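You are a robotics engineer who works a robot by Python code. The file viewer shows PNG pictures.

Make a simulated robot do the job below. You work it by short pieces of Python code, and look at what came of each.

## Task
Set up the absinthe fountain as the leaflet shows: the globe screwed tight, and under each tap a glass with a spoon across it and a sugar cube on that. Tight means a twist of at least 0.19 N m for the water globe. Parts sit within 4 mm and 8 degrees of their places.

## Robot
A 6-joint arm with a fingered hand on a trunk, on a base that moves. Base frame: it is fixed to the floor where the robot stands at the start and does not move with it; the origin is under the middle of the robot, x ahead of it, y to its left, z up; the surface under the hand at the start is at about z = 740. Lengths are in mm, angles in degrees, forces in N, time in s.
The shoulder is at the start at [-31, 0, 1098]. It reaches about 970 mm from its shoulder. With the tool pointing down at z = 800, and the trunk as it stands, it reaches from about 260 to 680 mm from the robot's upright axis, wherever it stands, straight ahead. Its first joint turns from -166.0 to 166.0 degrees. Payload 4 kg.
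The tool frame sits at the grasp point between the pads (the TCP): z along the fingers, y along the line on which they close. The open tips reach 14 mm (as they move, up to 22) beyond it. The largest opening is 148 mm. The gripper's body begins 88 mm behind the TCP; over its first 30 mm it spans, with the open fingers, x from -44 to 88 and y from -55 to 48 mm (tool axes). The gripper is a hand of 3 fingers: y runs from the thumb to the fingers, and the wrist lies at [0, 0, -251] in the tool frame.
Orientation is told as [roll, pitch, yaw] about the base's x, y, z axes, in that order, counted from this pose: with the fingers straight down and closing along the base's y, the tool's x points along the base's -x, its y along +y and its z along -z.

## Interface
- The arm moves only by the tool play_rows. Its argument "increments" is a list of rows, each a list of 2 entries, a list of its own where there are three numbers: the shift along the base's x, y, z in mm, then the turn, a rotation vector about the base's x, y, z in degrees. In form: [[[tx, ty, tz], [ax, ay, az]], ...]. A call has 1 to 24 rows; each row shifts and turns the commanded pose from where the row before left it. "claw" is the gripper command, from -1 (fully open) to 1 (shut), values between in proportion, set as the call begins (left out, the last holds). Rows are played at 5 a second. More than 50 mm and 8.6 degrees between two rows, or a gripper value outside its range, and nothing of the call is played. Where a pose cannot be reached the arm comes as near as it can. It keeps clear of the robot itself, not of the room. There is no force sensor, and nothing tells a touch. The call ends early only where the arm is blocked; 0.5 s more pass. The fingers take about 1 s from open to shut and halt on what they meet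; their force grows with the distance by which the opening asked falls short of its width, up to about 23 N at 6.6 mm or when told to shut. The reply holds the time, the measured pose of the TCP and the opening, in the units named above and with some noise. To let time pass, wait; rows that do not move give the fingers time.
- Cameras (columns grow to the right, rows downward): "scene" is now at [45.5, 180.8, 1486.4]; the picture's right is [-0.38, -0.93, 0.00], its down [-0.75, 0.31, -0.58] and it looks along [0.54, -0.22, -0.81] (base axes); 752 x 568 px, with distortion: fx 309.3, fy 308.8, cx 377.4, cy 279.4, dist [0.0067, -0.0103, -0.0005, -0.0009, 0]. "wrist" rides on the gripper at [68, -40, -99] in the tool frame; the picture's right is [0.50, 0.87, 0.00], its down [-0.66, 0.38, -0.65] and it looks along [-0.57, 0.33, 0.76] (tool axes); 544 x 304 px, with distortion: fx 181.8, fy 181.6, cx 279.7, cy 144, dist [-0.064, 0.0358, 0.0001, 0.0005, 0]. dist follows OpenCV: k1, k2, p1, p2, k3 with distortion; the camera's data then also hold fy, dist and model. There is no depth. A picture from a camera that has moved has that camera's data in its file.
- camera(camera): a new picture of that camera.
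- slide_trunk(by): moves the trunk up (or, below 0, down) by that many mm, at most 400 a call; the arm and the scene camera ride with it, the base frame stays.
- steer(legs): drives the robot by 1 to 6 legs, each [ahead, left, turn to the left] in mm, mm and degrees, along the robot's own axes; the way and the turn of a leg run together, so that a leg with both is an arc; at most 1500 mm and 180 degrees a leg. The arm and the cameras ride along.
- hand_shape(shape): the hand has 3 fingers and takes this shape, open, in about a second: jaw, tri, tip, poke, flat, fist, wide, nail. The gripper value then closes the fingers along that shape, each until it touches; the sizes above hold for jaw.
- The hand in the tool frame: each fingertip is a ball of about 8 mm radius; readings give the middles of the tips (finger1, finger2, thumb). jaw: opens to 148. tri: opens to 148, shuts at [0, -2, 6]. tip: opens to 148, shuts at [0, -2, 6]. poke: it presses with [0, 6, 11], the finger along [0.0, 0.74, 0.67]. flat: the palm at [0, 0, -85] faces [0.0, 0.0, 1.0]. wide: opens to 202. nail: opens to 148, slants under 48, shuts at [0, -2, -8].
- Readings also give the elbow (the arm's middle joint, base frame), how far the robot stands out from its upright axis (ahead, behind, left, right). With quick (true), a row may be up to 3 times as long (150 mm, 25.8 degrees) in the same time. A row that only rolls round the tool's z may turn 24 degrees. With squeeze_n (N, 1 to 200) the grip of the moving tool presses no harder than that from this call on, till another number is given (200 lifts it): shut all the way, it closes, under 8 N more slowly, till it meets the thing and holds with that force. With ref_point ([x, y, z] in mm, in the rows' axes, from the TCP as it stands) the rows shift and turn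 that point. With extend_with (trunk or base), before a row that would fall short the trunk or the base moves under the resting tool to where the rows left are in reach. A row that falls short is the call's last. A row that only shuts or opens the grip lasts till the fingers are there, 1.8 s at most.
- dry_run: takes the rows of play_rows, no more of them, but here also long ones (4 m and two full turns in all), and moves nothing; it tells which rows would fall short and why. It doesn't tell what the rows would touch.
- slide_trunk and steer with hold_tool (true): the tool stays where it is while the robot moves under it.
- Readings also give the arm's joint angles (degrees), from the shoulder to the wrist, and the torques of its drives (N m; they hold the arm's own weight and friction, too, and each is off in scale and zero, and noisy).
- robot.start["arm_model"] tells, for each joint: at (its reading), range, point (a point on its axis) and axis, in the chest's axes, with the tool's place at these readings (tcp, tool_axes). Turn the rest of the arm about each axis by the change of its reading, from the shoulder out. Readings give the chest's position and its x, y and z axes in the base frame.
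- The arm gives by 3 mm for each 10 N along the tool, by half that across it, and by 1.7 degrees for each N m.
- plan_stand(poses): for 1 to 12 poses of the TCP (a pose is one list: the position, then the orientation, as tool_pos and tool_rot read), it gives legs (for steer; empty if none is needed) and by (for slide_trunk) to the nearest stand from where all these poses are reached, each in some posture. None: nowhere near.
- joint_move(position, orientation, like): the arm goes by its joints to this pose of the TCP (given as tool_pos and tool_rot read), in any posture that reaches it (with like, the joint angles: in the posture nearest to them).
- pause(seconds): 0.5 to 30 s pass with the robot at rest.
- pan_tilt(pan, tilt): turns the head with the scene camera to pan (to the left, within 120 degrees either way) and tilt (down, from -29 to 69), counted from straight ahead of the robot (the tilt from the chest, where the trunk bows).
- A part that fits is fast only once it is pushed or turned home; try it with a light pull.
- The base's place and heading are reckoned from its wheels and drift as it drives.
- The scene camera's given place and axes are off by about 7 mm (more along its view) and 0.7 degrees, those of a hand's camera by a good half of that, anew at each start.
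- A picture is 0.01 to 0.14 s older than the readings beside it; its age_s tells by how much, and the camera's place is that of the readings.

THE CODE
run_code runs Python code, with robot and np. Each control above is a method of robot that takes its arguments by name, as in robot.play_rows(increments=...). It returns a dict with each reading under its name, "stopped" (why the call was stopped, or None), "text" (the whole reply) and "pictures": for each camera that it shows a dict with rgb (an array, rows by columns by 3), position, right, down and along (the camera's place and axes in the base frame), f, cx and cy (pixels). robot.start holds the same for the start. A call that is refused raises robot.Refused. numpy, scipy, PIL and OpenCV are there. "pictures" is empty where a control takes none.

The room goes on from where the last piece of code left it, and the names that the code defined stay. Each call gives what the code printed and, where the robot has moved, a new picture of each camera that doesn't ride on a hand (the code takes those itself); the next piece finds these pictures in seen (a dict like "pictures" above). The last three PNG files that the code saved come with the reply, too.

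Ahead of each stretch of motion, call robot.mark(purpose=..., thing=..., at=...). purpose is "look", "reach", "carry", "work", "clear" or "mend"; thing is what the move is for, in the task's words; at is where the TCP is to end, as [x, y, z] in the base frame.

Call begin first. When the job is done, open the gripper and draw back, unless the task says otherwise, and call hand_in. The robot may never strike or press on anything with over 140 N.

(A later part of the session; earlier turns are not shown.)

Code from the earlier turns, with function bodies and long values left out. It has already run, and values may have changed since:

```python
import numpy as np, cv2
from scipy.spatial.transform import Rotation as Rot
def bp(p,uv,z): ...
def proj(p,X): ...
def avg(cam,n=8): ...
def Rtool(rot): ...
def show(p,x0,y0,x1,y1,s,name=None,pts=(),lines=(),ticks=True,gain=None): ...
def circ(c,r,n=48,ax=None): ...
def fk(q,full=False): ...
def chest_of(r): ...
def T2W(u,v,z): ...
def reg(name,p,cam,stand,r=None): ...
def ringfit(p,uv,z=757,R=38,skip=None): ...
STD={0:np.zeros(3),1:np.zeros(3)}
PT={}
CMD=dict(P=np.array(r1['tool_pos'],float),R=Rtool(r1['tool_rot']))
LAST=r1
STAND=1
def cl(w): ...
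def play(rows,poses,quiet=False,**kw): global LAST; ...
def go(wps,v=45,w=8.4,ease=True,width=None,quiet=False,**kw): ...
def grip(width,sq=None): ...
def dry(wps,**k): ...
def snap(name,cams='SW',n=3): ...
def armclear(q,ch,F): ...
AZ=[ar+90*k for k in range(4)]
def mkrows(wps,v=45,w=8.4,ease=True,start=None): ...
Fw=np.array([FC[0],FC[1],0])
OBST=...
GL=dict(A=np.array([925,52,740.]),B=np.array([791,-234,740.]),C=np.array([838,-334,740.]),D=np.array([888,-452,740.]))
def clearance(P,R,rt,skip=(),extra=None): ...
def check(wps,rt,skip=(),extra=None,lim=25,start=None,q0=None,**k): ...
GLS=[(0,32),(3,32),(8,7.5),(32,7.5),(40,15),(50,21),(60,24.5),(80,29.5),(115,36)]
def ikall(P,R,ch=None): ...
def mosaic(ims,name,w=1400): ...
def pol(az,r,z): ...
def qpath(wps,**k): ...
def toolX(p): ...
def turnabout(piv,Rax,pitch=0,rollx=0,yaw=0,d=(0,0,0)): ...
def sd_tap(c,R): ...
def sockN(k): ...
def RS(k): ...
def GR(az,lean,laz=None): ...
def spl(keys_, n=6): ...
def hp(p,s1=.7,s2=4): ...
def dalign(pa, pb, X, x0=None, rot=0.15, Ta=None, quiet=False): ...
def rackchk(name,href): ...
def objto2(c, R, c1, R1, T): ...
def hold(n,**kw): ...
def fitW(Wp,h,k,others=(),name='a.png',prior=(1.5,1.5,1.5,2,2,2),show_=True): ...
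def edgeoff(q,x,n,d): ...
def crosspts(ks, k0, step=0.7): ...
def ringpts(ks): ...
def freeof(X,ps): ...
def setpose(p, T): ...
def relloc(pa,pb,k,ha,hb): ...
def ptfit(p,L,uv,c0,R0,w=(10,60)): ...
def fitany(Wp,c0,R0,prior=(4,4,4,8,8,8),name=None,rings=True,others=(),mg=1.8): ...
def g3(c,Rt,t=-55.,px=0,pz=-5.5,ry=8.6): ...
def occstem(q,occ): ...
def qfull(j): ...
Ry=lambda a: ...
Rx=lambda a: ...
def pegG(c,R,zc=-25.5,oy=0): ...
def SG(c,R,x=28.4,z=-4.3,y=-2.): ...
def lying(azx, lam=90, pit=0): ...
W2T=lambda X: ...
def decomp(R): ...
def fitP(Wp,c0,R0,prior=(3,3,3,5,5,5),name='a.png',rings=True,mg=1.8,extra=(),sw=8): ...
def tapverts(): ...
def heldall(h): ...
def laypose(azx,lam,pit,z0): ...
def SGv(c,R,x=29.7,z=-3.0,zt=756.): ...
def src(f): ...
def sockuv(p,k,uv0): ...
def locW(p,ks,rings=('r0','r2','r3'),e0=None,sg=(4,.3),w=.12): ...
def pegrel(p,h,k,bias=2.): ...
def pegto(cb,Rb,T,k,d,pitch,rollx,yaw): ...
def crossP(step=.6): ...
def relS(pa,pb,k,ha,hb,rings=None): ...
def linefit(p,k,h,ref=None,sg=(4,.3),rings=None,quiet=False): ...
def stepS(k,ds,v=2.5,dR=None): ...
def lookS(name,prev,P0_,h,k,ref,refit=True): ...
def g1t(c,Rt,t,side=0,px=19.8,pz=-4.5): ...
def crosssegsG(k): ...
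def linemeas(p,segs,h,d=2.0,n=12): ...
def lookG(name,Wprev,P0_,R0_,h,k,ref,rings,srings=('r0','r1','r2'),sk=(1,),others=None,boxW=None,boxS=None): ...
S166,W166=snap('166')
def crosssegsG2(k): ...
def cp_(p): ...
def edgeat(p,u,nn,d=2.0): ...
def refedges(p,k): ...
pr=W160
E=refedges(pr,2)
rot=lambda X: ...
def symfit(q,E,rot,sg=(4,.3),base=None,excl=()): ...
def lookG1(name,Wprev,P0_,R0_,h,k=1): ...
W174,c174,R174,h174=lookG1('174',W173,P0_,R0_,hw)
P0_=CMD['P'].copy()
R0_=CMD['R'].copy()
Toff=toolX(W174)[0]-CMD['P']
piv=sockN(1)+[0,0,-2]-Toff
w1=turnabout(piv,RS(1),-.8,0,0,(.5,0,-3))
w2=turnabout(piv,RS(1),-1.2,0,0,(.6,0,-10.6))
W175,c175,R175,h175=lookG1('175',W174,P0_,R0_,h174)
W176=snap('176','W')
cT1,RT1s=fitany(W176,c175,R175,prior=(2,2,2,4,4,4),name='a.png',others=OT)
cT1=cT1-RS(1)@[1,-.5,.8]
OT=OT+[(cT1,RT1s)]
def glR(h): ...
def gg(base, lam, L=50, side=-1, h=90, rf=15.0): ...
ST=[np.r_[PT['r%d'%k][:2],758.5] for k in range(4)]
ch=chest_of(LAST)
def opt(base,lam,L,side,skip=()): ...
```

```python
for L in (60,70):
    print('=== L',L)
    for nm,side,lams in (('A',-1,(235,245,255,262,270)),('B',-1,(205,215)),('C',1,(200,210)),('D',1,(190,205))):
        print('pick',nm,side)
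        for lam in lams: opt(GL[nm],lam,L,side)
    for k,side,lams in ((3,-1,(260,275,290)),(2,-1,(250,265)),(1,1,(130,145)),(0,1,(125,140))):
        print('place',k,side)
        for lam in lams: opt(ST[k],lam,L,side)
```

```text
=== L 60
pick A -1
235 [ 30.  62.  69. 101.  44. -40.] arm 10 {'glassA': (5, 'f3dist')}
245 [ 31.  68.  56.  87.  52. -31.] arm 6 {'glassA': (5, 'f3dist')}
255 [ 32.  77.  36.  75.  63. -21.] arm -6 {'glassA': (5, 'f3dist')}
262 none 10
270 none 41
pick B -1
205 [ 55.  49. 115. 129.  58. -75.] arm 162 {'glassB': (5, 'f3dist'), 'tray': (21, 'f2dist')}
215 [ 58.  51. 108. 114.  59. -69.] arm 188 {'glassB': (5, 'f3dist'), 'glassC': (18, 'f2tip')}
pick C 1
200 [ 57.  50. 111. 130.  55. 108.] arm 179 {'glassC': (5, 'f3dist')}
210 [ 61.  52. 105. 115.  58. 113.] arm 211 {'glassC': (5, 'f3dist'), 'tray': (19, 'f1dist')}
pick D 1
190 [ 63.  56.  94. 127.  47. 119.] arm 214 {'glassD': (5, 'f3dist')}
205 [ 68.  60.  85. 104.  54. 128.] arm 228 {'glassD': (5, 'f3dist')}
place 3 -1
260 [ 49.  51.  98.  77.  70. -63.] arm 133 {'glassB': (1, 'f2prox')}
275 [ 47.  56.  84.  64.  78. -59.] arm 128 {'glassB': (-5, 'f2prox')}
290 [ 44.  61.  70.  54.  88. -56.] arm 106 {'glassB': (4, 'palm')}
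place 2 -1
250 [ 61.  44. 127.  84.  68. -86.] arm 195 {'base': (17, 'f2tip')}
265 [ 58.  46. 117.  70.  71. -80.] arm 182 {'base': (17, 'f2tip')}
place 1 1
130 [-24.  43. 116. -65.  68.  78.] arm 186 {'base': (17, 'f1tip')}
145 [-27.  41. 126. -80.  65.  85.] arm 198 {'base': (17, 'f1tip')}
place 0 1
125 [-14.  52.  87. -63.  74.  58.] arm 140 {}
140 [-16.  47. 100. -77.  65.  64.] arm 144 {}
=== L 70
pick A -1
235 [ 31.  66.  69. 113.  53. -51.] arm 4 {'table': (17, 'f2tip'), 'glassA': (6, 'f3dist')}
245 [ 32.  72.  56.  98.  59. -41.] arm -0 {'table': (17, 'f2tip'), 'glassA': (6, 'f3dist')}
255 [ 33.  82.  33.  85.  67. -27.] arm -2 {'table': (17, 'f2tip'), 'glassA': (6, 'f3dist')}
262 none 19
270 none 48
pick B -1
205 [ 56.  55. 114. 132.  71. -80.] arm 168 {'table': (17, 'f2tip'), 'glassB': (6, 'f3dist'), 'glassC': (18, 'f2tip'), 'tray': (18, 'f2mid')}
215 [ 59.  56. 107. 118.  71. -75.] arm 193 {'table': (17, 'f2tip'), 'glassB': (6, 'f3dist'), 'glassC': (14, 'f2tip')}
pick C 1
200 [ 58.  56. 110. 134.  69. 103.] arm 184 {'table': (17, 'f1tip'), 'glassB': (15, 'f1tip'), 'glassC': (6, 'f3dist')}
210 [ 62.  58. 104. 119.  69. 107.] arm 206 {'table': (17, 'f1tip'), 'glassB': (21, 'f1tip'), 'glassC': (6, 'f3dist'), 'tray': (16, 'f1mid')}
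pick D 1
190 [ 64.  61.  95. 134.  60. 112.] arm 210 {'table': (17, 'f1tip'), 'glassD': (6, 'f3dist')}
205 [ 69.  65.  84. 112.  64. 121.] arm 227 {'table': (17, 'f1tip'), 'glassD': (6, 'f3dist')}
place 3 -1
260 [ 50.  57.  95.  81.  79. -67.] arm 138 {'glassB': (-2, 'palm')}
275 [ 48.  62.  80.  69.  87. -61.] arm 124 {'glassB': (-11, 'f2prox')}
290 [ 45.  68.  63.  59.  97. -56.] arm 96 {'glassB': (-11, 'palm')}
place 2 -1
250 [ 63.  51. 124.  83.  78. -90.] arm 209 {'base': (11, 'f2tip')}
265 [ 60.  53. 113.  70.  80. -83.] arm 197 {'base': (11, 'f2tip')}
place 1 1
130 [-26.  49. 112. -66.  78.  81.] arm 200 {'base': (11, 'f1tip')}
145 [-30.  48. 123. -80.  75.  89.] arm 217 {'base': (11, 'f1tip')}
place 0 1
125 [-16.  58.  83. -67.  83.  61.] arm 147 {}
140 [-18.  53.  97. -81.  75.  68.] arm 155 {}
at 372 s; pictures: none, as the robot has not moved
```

```python
def armclear2(q,ch):
    p,r,pts,axs=fk(q,True);cp,cR=ch;Q=cp+pts@cR.T;sh,el,e2,wr=Q[1],Q[2],Q[3],Q[4];o=[]
    for nm,a,b in (('upper',sh,el),('elbow',el,e2),('fore',e2,wr)):
        t=np.linspace(0,1,25)[:,None];X=a+(b-a)*t;d=np.minimum(OBST['globe'](X),OBST['lid'](X));i=d.argmin();o.append((nm,round(d[i]),round(t[i,0],2),(X[i]-Fw).round().tolist()))
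    return o,Q.round()
for L in (35,42,50,55):
    for lam in (215,230,240,250):
        P,R,rth=gg(GL['A'],lam,L,-1);j=ikall(P,R)
        if isinstance(j,str): print(L,lam,j);continue
        print(L,lam,j,round(armclear(qfull(j),ch,Fw)),armclear2(qfull(j),ch)[0][1:])
print(armclear2(qfull(j),ch)[1])
show(S166,280,110,560,330,5,'a.png');None
```

```text
35 215 [22. 54. 69. 45. 21. 32.] 6 [('elbow', 51, np.float64(1.0), [24.0, -25.0, 1195.0]), ('fore', 47, np.float64(0.08), [39.0, -22.0, 1182.0])]
35 230 [25. 59. 59. 47. 34. 17.] 10 [('elbow', 54, np.float64(0.79), [21.0, -49.0, 1183.0]), ('fore', 57, np.float64(0.17), [75.0, -41.0, 1152.0])]
35 240 [26. 63. 49. 45. 44. 12.] 5 [('elbow', 54, np.float64(0.62), [13.0, -59.0, 1171.0]), ('fore', 59, np.float64(0.08), [72.0, -50.0, 1153.0])]
35 250 [27. 70. 35. 42. 56.  9.] -11 [('elbow', 35, np.float64(0.58), [18.0, -69.0, 1135.0]), ('fore', 47, np.float64(0.0), [66.0, -61.0, 1132.0])]
42 215 [23. 53. 75. 80. 17. -4.] 0 [('elbow', 51, np.float64(1.0), [19.0, -34.0, 1193.0]), ('fore', 39, np.float64(0.33), [73.0, -25.0, 1136.0])]
42 230 [26. 58. 65. 67. 31. -3.] 13 [('elbow', 58, np.float64(0.83), [22.0, -57.0, 1180.0]), ('fore', 53, np.float64(0.21), [77.0, -50.0, 1141.0])]
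42 240 [27. 62. 56. 60. 41. -3.] 11 [('elbow', 59, np.float64(0.96), [47.0, -62.0, 1159.0]), ('fore', 56, np.float64(0.08), [68.0, -60.0, 1146.0])]
42 250 [28. 69. 41. 54. 53. -2.] -5 [('elbow', 40, np.float64(0.62), [23.0, -76.0, 1136.0]), ('fore', 51, np.float64(0.0), [66.0, -70.0, 1129.0])]
50 215 [ 23.  53.  81. 118.  22. -42.] -20 [('elbow', 42, np.float64(1.0), [14.0, -36.0, 1182.0]), ('fore', 22, np.float64(0.33), [61.0, -28.0, 1120.0])]
50 230 [ 27.  58.  70.  90.  33. -26.] 7 [('elbow', 61, np.float64(1.0), [37.0, -64.0, 1164.0]), ('fore', 48, np.float64(0.17), [64.0, -61.0, 1136.0])]
50 240 [ 29.  62.  60.  77.  42. -19.] 19 [('elbow', 62, np.float64(0.96), [47.0, -79.0, 1153.0]), ('fore', 61, np.float64(0.04), [59.0, -78.0, 1145.0])]
50 250 [ 30.  69.  46.  67.  53. -14.] 3 [('elbow', 50, np.float64(0.58), [19.0, -92.0, 1132.0]), ('fore', 61, np.float64(0.0), [66.0, -88.0, 1120.0])]
55 215 [ 24.  54.  83. 131.  28. -55.] -25 [('elbow', 41, np.float64(1.0), [14.0, -44.0, 1171.0]), ('fore', 18, np.float64(0.29), [53.0, -39.0, 1115.0])]
55 230 [ 28.  59.  72. 101.  37. -37.] 3 [('elbow', 55, np.float64(1.0), [37.0, -72.0, 1153.0]), ('fore', 47, np.float64(0.12), [57.0, -71.0, 1131.0])]
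55 240 [ 30.  63.  62.  86.  45. -28.] 18 [('elbow', 60, np.float64(0.88), [39.0, -88.0, 1146.0]), ('fore', 61, np.float64(0.0), [52.0, -87.0, 1140.0])]
55 250 [ 31.  70.  47.  74.  55. -21.] 4 [('elbow', 54, np.float64(0.54), [15.0, -100.0, 1125.0]), ('fore', 68, np.float64(0.0), [66.0, -97.0, 1111.0])]
[[ 183. -216.  934.]
 [ 203. -201. 1099.]
 [ 576. -164. 1142.]
 [ 688. -157. 1111.]
 [ 881. -150.  977.]
 [ 901.  -96.  937.]]
at 372 s; pictures: a.png
```

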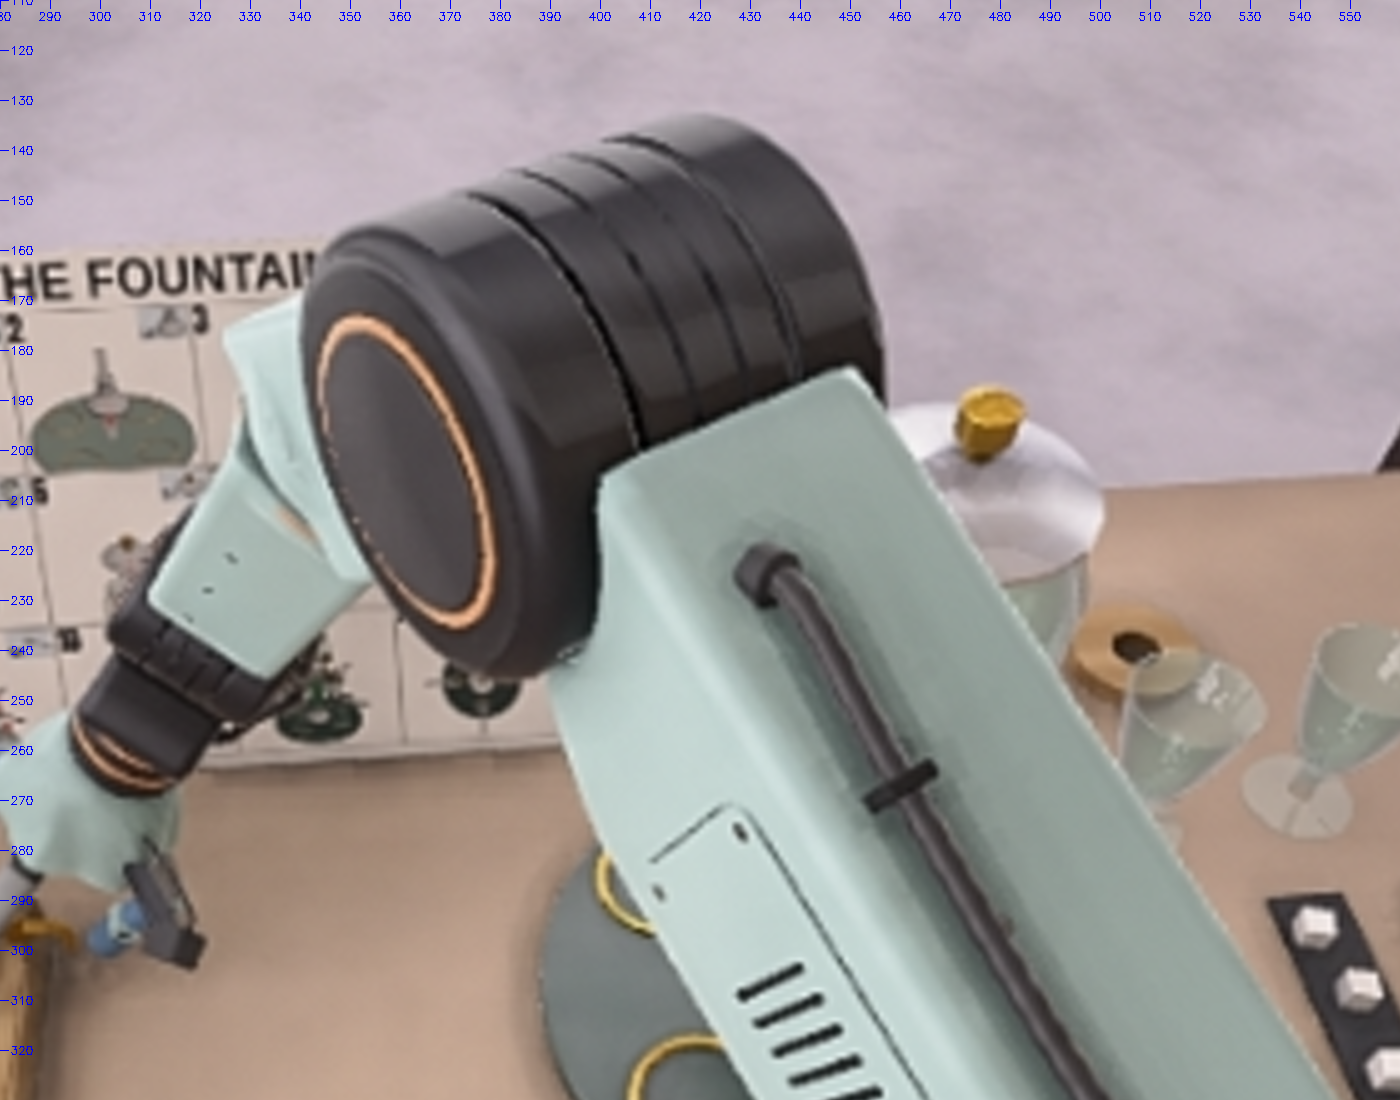

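```python
def armclear(q,ch,F=None):
    p,r,pts,axs=fk(q,True);cp,cR=ch;Q=cp+pts@cR.T;sh,el,e2,wr=Q[1],Q[2],Q[3],Q[4];best=1e9
    for a,b,ra,rb in [(sh,el,65,72),(el,e2,70,58),(e2,wr,58,55)]:
        t=np.linspace(0,1,20)[:,None];X=a+(b-a)*t;rad=ra+(rb-ra)*t[:,0]
        best=min(best,(np.min([OBST[n](X) for n in('globe','lid','leaflet')],0)-rad).min())
    return best
KP={'A240':gg(GL['A'],240,55,-1)[:2],'A250':gg(GL['A'],250,55,-1)[:2],'B':gg(GL['B'],205,55,-1)[:2],'C':gg(GL['C'],200,55,1)[:2],'D':gg(GL['D'],190,55,1)[:2],
 'g0':gg(ST[0],135,55,1)[:2],'g1':gg(ST[1],140,55,1)[:2],'g2':gg(ST[2],262,55,-1)[:2],'g3':gg(ST[3],268,55,-1)[:2],
 'spN':(T2W(435,-725,758),GR(198.7,0)),'spF':(T2W(586,-725,758),GR(18.7,0)),'suN':(T2W(449,-550,757),GR(198.7,0)),
 'pass':(pol(205,150,1000),GR(290,0)),'over':gg(Fw+[0,0,1175],205,55,1)[:2]}
for k in range(4):
    KP['sp%d'%k]=(pol(AZ[k],165,882),GR(AZ[k]+(90 if k<2 else -90),0));KP['su%d'%k]=(pol(AZ[k],100,892),GR(AZ[k],9))
for du,dv in [(0,-100),(0,-150),(-30,-130),(-40,-180)]:
    d=T2W(du,dv,0)-T2W(0,0,0);c2_=(ch[0]+d,ch[1]);o=[]
    for n,(P,R) in KP.items():
        j=ikall(P,R,c2_)
        o.append('%s:%s'%(n,j if isinstance(j,str) else 'j3=%d/c%d'%(j[2],min(99,armclear(qfull(j),c2_)))))
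    print((du,dv),' '.join(o))
print(LAST['stands out'],LAST['robot x, y, heading'])
for uv in [(300,437),(270,402),(540,415),(560,395)]: print(uv,W2T(bp(S166,uv,0)).round(),W2T(bp(S166,uv,700)).round())
show(S166,200,330,752,568,2.5,'a.png');None
```

```text
(0, -100) A240:j3=67/c31 A250:j3=55/c33 B:j3=125/c99 C:j3=121/c99 D:j3=108/c99 g0:j3=83/c99 g1:j3=110/c99 g2:j3=132/c99 g3:j3=102/c99 spN:j3=107/c99 spF:j3=82/c99 suN:j3=128/c99 pass:j3=136/c99 over:j3=125/c99 sp0:j3=81/c38 su0:j3=87/c26 sp1:j3=127/c63 su1:j3=126/c39 sp2:j3=139/c65 su2:j3=135/c36 sp3:j3=91/c49 su3:j3=95/c35
(0, -150) A240:j3=68/c38 A250:j3=57/c46 B:j3=128/c99 C:j3=125/c99 D:j3=114/c99 g0:j3=73/c91 g1:j3=101/c99 g2:j3=135/c99 g3:j3=106/c99 spN:j3=115/c99 spF:j3=89/c99 suN:j3=132/c99 pass:j3=134/c99 over:j3=122/c99 sp0:j3=75/c31 su0:j3=82/c23 sp1:j3=121/c64 su1:j3=120/c39 sp2:j3=138/c62 su2:j3=135/c40 sp3:j3=91/c52 su3:j3=95/c36
(-30, -130) A240:j3=57/c27 A250:j3=41/c39 B:j3=122/c99 C:j3=119/c99 D:j3=107/c99 g0:j3=70/c99 g1:j3=101/c99 g2:j3=129/c99 g3:j3=98/c99 spN:j3=108/c99 spF:j3=80/c99 suN:j3=125/c99 pass:j3=130/c99 over:j3=120/c99 sp0:j3=69/c28 su0:j3=76/c22 sp1:j3=119/c62 su1:j3=118/c40 sp2:j3=133/c59 su2:j3=130/c42 sp3:j3=83/c53 su3:j3=88/c35
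(-40, -180) A240:j3=52/c44 A250:j3=35/c58 B:j3=123/c99 C:j3=120/c99 D:j3=110/c99 g0:j3=56/c88 g1:j3=90/c99 g2:j3=130/c99 g3:j3=99/c99 spN:j3=113/c99 spF:j3=85/c99 suN:j3=127/c99 pass:j3=125/c99 over:j3=115/c99 sp0:j3=58/c5 su0:j3=67/c8 sp1:j3=111/c67 su1:j3=110/c38 sp2:j3=131/c66 su2:j3=126/c37 sp3:j3=80/c49 su3:j3=84/c34
[420.0, 293.0, 353.0, 260.0] [231.5, -183.1, 35.6]
(300, 437) [404. 273.] [281. 122.]
(270, 402) [562. 422.] [365. 201.]
(540, 415) [ 410. -799.] [ 285. -446.]
(560, 395) [ 488. -925.] [ 326. -513.]
at 372 s; pictures: a.png
```

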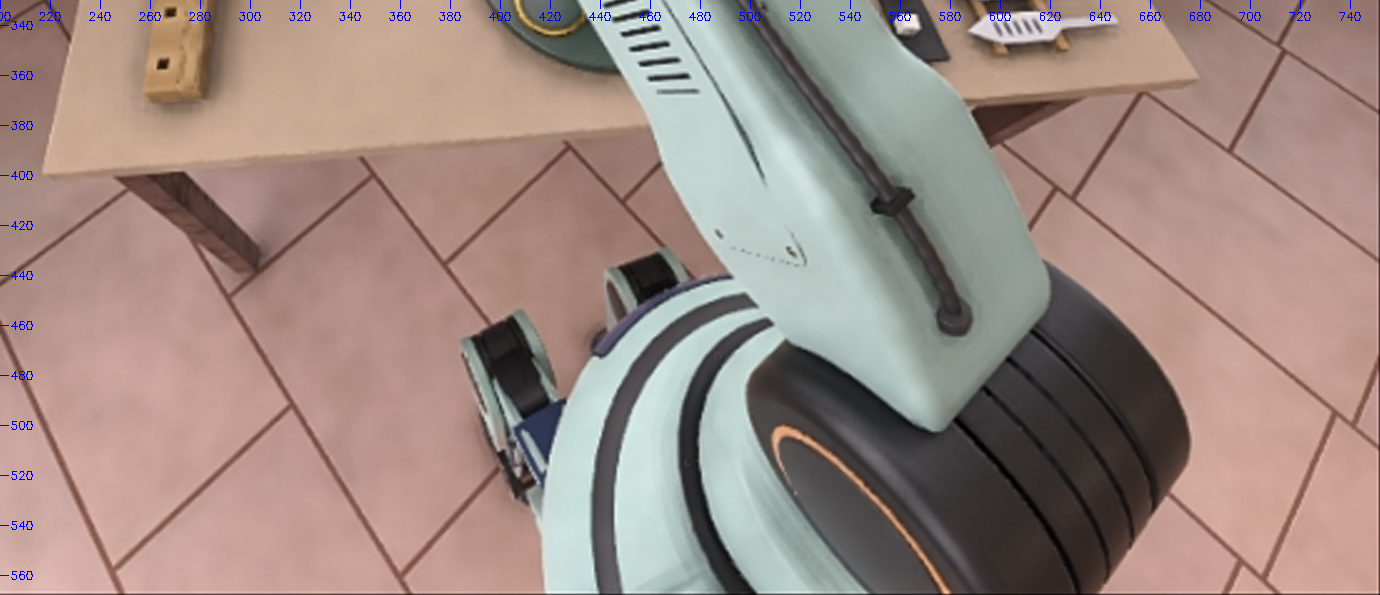

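```python
Pa=CMD['P'].copy();da=decomp(CMD['R']);print(Pa,da)
ks=[(Pa+RS(1)@[10,0,9],*da),(Pa+RS(1)@[30,1,36],da[0],da[1]-8,da[2]),(pol(174,135,1016),156,14,170),(pol(200,140,1022),152,11,225),(pol(228,150,1018),144,22,238),(pol(252,172,1005),134,36,236)]
path=[(Pa+RS(1)@[5,0,3.5],CMD['R'])]+[(ks[0][0],CMD['R'])]+spl(ks)
check(path,53,lim=35)
qpath(path,v=40,w=8)
dry(path,v=40,w=8)
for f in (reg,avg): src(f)
print(STD,STAND)
```

```text
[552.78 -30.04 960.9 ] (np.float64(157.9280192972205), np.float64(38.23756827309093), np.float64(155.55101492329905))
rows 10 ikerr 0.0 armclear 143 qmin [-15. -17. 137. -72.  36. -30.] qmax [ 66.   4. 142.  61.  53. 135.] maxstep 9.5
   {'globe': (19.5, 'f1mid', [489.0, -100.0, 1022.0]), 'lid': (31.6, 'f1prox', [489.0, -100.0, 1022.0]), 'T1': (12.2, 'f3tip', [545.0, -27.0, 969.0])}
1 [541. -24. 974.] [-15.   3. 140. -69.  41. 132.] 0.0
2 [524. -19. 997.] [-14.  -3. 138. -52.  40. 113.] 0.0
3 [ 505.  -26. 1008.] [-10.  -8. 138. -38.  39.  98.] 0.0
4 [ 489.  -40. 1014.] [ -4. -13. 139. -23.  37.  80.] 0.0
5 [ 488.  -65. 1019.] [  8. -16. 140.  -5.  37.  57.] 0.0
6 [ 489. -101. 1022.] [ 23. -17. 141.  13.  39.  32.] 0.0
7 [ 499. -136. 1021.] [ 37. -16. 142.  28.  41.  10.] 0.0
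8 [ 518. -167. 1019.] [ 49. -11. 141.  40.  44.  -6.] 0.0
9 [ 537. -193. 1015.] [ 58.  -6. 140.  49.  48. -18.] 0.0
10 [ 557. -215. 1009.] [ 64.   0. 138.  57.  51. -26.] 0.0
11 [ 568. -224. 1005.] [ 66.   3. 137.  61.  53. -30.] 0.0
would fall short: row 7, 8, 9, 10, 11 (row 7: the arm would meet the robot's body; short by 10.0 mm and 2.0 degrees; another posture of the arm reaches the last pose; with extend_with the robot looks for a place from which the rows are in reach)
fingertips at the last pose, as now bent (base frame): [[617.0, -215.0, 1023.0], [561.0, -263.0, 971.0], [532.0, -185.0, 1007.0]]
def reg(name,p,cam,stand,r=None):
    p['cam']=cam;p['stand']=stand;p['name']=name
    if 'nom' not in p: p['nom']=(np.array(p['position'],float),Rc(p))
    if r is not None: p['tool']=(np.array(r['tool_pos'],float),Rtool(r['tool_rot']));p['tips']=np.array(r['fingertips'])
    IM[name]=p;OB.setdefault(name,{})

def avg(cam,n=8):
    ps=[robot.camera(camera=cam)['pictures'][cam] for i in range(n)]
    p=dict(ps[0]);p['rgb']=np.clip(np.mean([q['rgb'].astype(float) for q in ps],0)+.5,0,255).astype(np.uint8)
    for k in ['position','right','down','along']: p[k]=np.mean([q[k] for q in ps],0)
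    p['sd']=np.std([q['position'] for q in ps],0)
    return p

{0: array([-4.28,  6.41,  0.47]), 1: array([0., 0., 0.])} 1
at 372 s; pictures: scene
```

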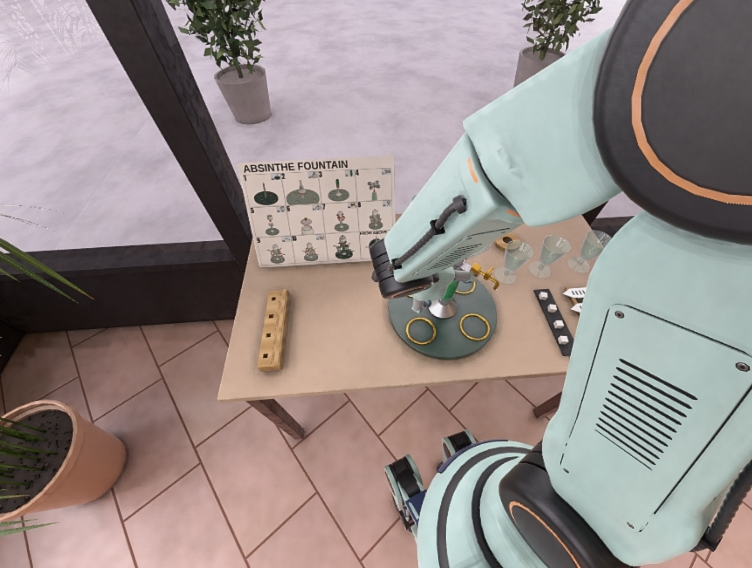

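```python
ks=[(Pa+RS(1)@[10,0,9],*da),(Pa+RS(1)@[30,1,32],da[0],da[1]-8,da[2]),(pol(174,126,1002),156,13,165),(pol(200,126,1000),152,7,225),(pol(228,136,1000),145,19,245),(pol(252,165,995),134,34,240)]
path=[(Pa+RS(1)@[5,0,3.5],CMD['R'])]+[(ks[0][0],CMD['R'])]+spl(ks)
qe=check(path[:8],53,lim=35)
check(path[8:14],42,lim=35,start=path[7],q0=qe)
check(path[8:],28,lim=35,start=path[7],q0=qe)
qpath(path,v=40,w=8)
dry(path,v=40,w=8)
```

```text
rows 2 ikerr 0.0 armclear 143 qmin [-15.  -2. 138. -72.  40. 115.] qmax [-14.   4. 140. -53.  41. 135.] maxstep 7.3
   {'globe': (33.7, 'f2mid', [545.0, -26.0, 969.0]), 'T1': (12.3, 'f3tip', [545.0, -26.0, 969.0])}
rows 4 ikerr 0.0 armclear 136 qmin [-12. -10. 138. -48.  36.  72.] qmax [  1.  -4. 139. -17.  39. 108.] maxstep 8.5
   {'globe': (33.5, 'f1mid', [496.0, -47.0, 1002.0]), 'T1': (23.1, 'f1tip', [496.0, -47.0, 1002.0])}
rows 9 ikerr 0.0 armclear 117 qmin [-12. -11. 136. -48.  36. -26.] qmax [ 63.   5. 140.  58.  52. 108.] maxstep 8.9
   {'globe': (10.4, 'f1prox', [503.0, -102.0, 1000.0]), 'T2': (29.6, 'f1tip', [527.0, -155.0, 1000.0]), 'T1': (18.8, 'f1tip', [519.0, -20.0, 996.0])}
1 [541. -24. 974.] [-15.   3. 140. -69.  41. 132.] 0.0
2 [524. -19. 993.] [-14.  -3. 138. -53.  40. 114.] 0.0
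3 [508. -26. 999.] [ -9.  -6. 138. -38.  37.  98.] 0.0
4 [ 497.  -41. 1002.] [ -2. -10. 139. -23.  36.  79.] 0.0
5 [ 498.  -65. 1001.] [  8. -11. 139.  -5.  36.  57.] 0.0
6 [ 503. -101. 1000.] [ 22. -10. 139.  11.  38.  34.] 0.0
7 [ 515. -134. 1000.] [ 35.  -9. 140.  26.  39.  13.] 0.0
8 [ 530. -161. 1000.] [ 46.  -6. 139.  38.  42.  -3.] 0.0
9 [ 546. -186.  999.] [ 54.  -2. 138.  47.  46. -14.] 0.0
10 [ 562. -208.  997.] [ 61.   3. 136.  55.  50. -22.] 0.0
11 [ 570. -217.  995.] [ 63.   5. 136.  58.  52. -26.] 0.0
every row is in reach
fingertips at the last pose, as now bent (base frame): [[619.0, -207.0, 1010.0], [562.0, -257.0, 962.0], [534.0, -178.0, 999.0]]
at 372 s; pictures: scene
```

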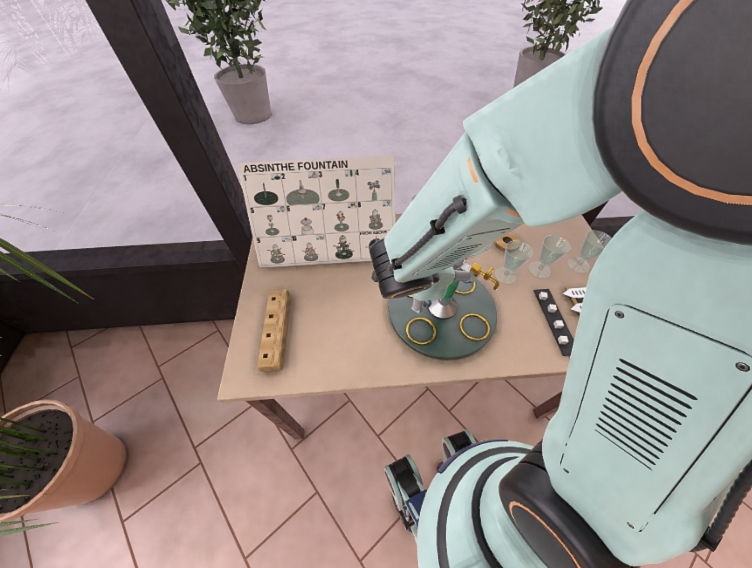

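```python
ks=[(Pa+RS(1)@[10,0,9],*da),(Pa+RS(1)@[30,1,32],da[0],da[1]-8,da[2]),(pol(174,131,1000),158,13,165),(pol(200,135,996),156,8,228),(pol(228,143,996),147,19,246),(pol(252,168,993),134,34,240)]
path=[(Pa+RS(1)@[5,0,3.5],CMD['R'])]+[(ks[0][0],CMD['R'])]+spl(ks)
qe=check(path[:8],53,lim=35);check(path[8:],25,lim=35,start=path[7],q0=qe)
r1,p1=mkrows(path[:8],v=12,w=6,ease=False);r2,p2=mkrows(path[8:],v=30,w=8,start=p1[-1]);print(len(r1),len(r2))
t=robot.dry_run(increments=r1+r2)['text'];print(t)
if t.startswith('every row'):
    play(r1,p1,quiet=True)
    robot.mark(purpose='reach',thing='glass',at=gg(GL['B'],205,55,-1)[0].round().tolist())
    play(r2,p2,claw=cl(34),squeeze_n=200)
    S177,W177=snap('177');show(W177,0,0,544,304,2.5,'b.png')
```

```text
rows 2 ikerr 0.0 armclear 141 qmin [-15.  -2. 138. -73.  40. 115.] qmax [-14.   4. 140. -53.  41. 135.] maxstep 5.7
   {'globe': (33.4, 'f2mid', [546.0, -27.0, 967.0]), 'T1': (11.4, 'f3tip', [546.0, -27.0, 967.0])}
rows 9 ikerr 0.0 armclear 122 qmin [-13. -12. 136. -48.  35. -26.] qmax [ 64.   5. 142.  58.  52. 109.] maxstep 9.6
   {'globe': (22.8, 'f1prox', [494.0, -102.0, 996.0]), 'T1': (18.6, 'f1tip', [518.0, -20.0, 995.0])}
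4 11
every row is in reach
fingertips at the last pose, as now bent (base frame): [[618.0, -210.0, 1008.0], [561.0, -260.0, 960.0], [533.0, -181.0, 997.0]]
t 376.0 pos [568.5, -220.2, 994.7] rot [-10.9, 32.7, -139.3] err [-1.08 -0.16  1.7 ] [0.31 0.04 0.02] w 34.4  
  tips [[20.5, 13.6, 6.5], [-21.2, 12.4, 5.0], [0.3, -25.5, 5.8]] q [64.3, 5.2, 0.0, 135.5, 58.1, 52.3, -26.1] tau [1.66, -9.11, -0.33, -4.82, 0.34, 0.31, -0.06]
at 376 s; pictures: scene, b.png
```

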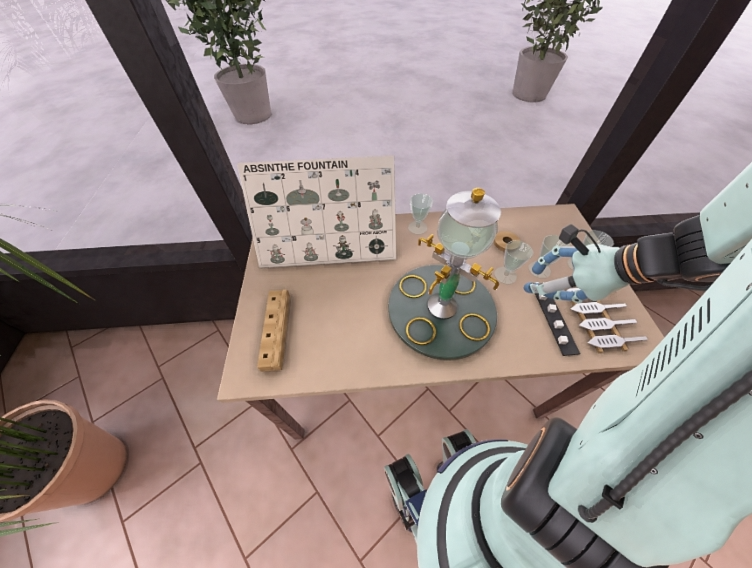

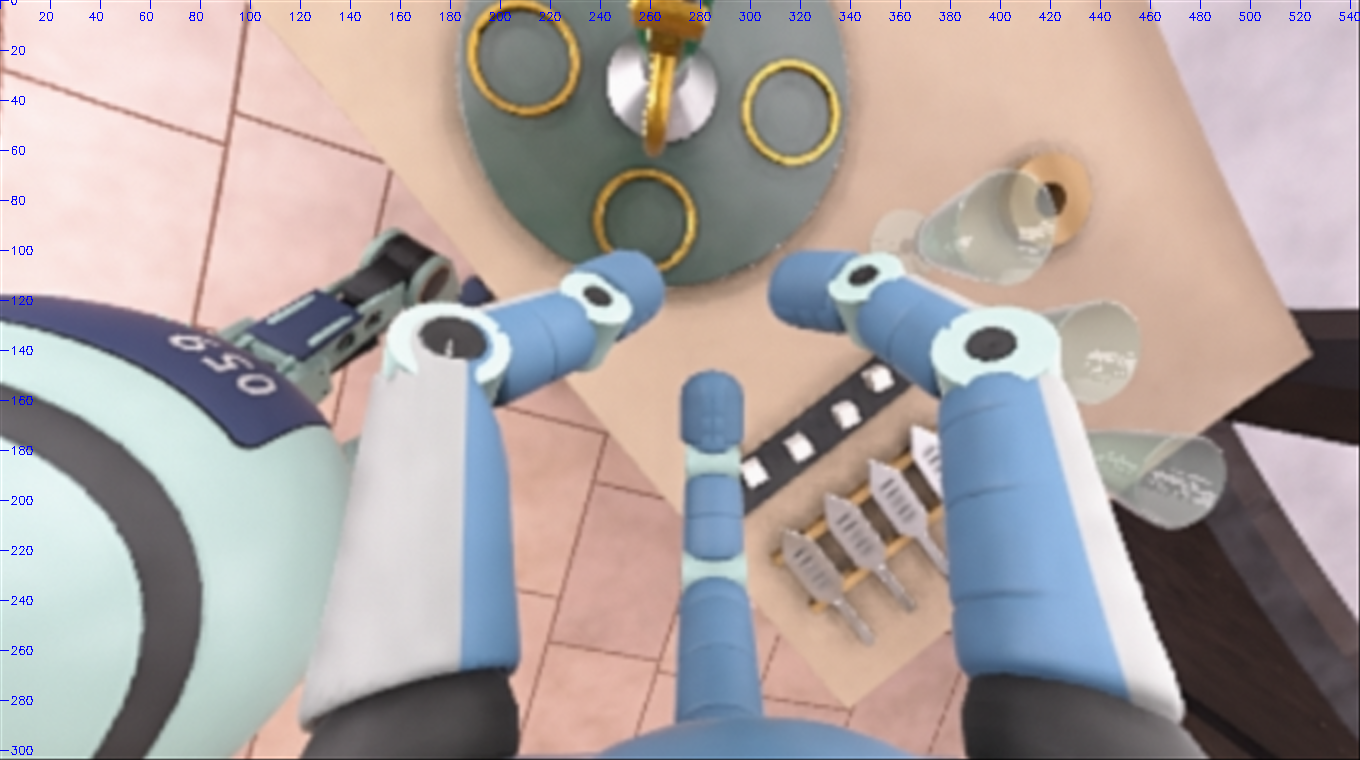

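```python
robot.mark(purpose='reach',thing='glass',at=gg(GL['B'],205,55,-1)[0].round().tolist())
r=robot.steer(legs=[[-37.8,-124.4,0]]);print(r['text']);LAST=r
CMD['P']=np.array(r['tool_pos'],float);CMD['R']=Rtool(r['tool_rot'])
STD[2]=np.zeros(3);STAND=2
S178,W178=snap('178',n=5)
L=[circ(PT['r%d'%k],35.6) for k in range(4)]+[circ(GL[k]+[0,0,h_],r_) for k in GL for h_,r_ in((2,32),(115,36))]
show(S178,200,130,640,400,3.1,'a.png',lines=L);show(W178,0,0,544,304,2.5,'b.png',lines=L);None
```

```text
clock: 378.0
tool_pos: [609.2, -340.8, 994.7]
tool_rot: [-10.7, 32.6, -139.2]
width: 34.4
shape: jaw
fingertips: [[20.5, 13.6, 6.5], [-21.2, 12.4, 5.0], [0.3, -25.5, 5.8]]
joint angles: [64.3, 5.1, 0.0, 135.5, 58.1, 52.2, -26.2]
joint torques: [2.2, -9.48, -0.41, -4.98, 0.27, 0.46, -0.05]
elbow: [353.3, -323.0, 1461.3]
trunk travel left (down, up): [-250.0, 67.0]
robot x, y, heading: [270.3, -305.3, 35.8]
stands out: [295.0, 293.0, 353.0, 346.0]
chest position: [222.6, -339.6, 1102.7]
chest axes: [[0.8012, 0.5782, -0.1541], [-0.5851, 0.8109, 0.0002], [0.1251, 0.09, 0.9881]]
head pan, tilt: [-22.2, 54.4]
at 378 s; pictures: scene, a.png, b.png
```

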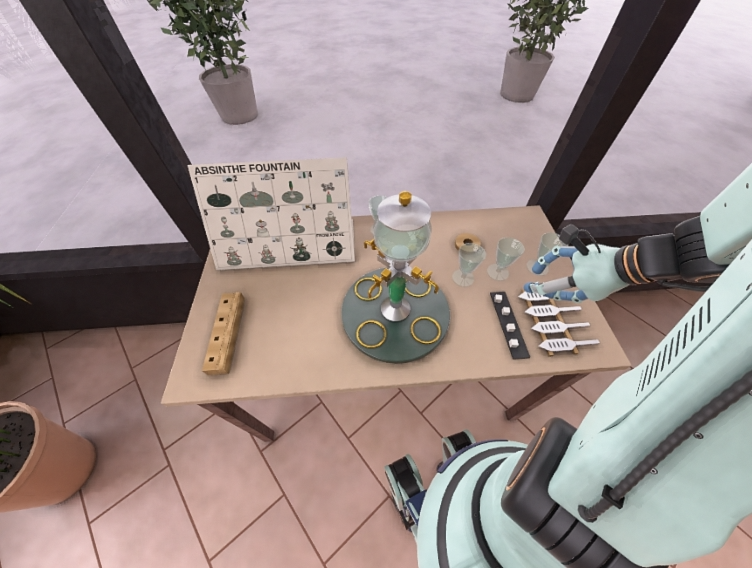

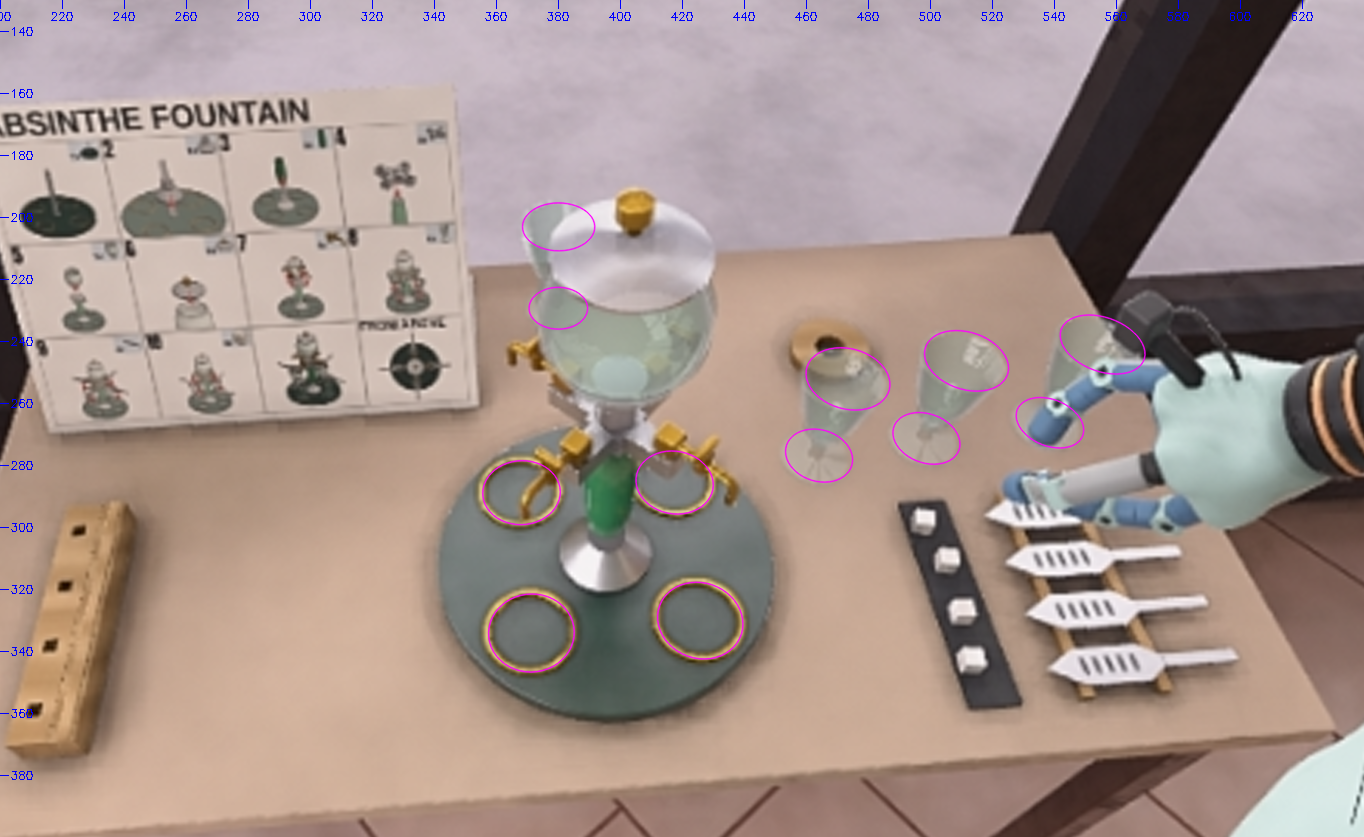

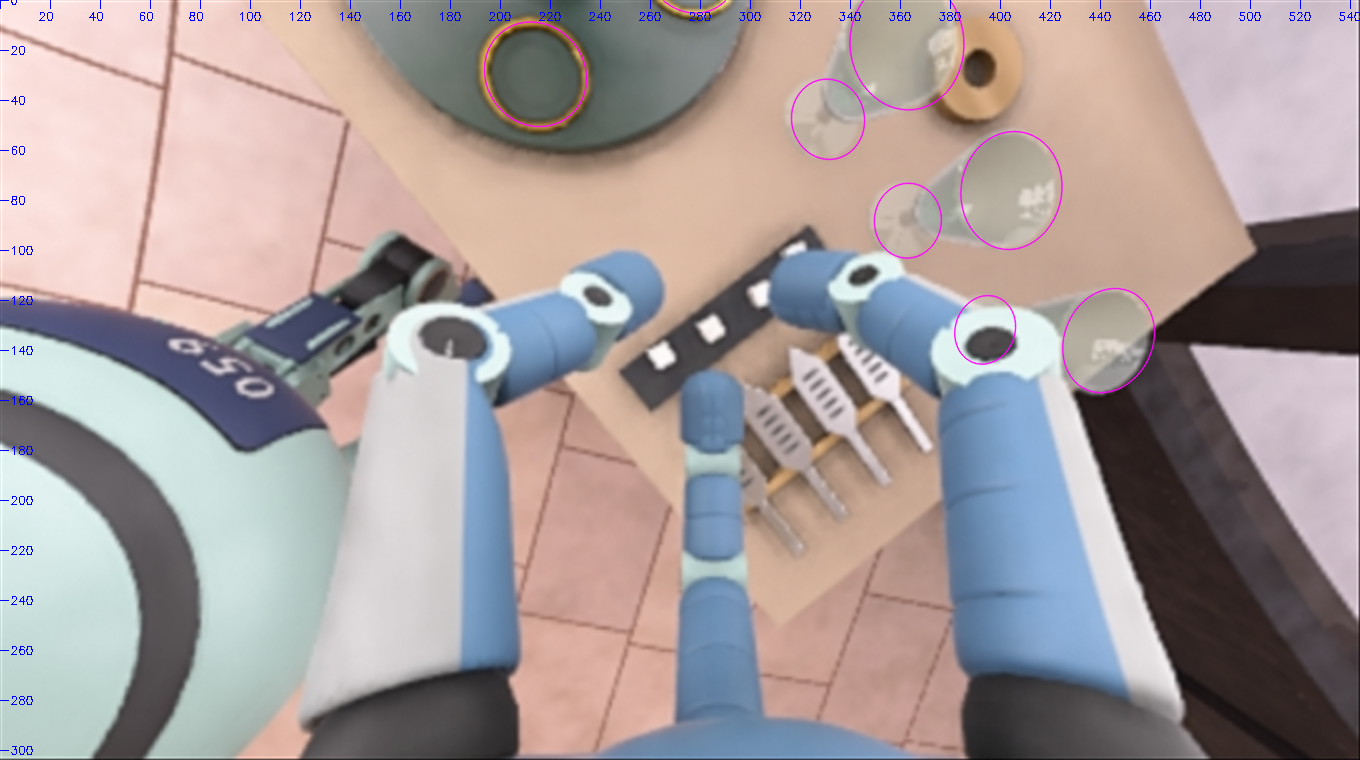

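```python
for p in (S177,S178,W177,W178):
    o=[]
    for k in ('r0','r1','r2','r3'):
        try:
            f=ringfit(p,proj(p,PT[k]),z=PT[k][2],R=35.6)
            if f[2]>14: o.append((k,(bp(p,f[0],PT[k][2])-PT[k])[:2].round(1).tolist(),round(f[1],1),f[2],round(f[3],2)))
        except Exception as e: pass
    print(p['name'],o)
a=show(S178,445,225,565,295,11,None,gain=(120,215));b=show(W178,305,0,470,165,7,None,gain=(130,225));mosaic([a,b],'a.png')
```

```text
S177 [('r0', [0.0, 0.5], np.float64(35.7), 60, np.float64(0.2)), ('r1', [-0.0, 0.4], np.float64(35.6), 60, np.float64(0.17)), ('r2', [0.0, 0.3], np.float64(35.8), 60, np.float64(0.18)), ('r3', [-0.1, 0.6], np.float64(35.7), 22, np.float64(0.21))]
S178 [('r0', [0.8, 1.4], np.float64(35.8), 46, np.float64(0.26)), ('r1', [0.7, 1.2], np.float64(35.7), 60, np.float64(0.19)), ('r2', [0.6, 1.4], np.float64(35.6), 60, np.float64(0.11)), ('r3', [1.6, 2.0], np.float64(36.4), 30, np.float64(0.46))]
W177 [('r1', [0.7, 1.3], np.float64(35.9), 48, np.float64(0.14)), ('r2', [0.1, 1.1], np.float64(35.7), 49, np.float64(0.16)), ('r3', [1.0, 0.7], np.float64(36.0), 60, np.float64(0.22))]
W178 [('r2', [-0.6, -0.4], np.float64(35.6), 60, np.float64(0.19))]
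at 378 s; pictures: a.png
```

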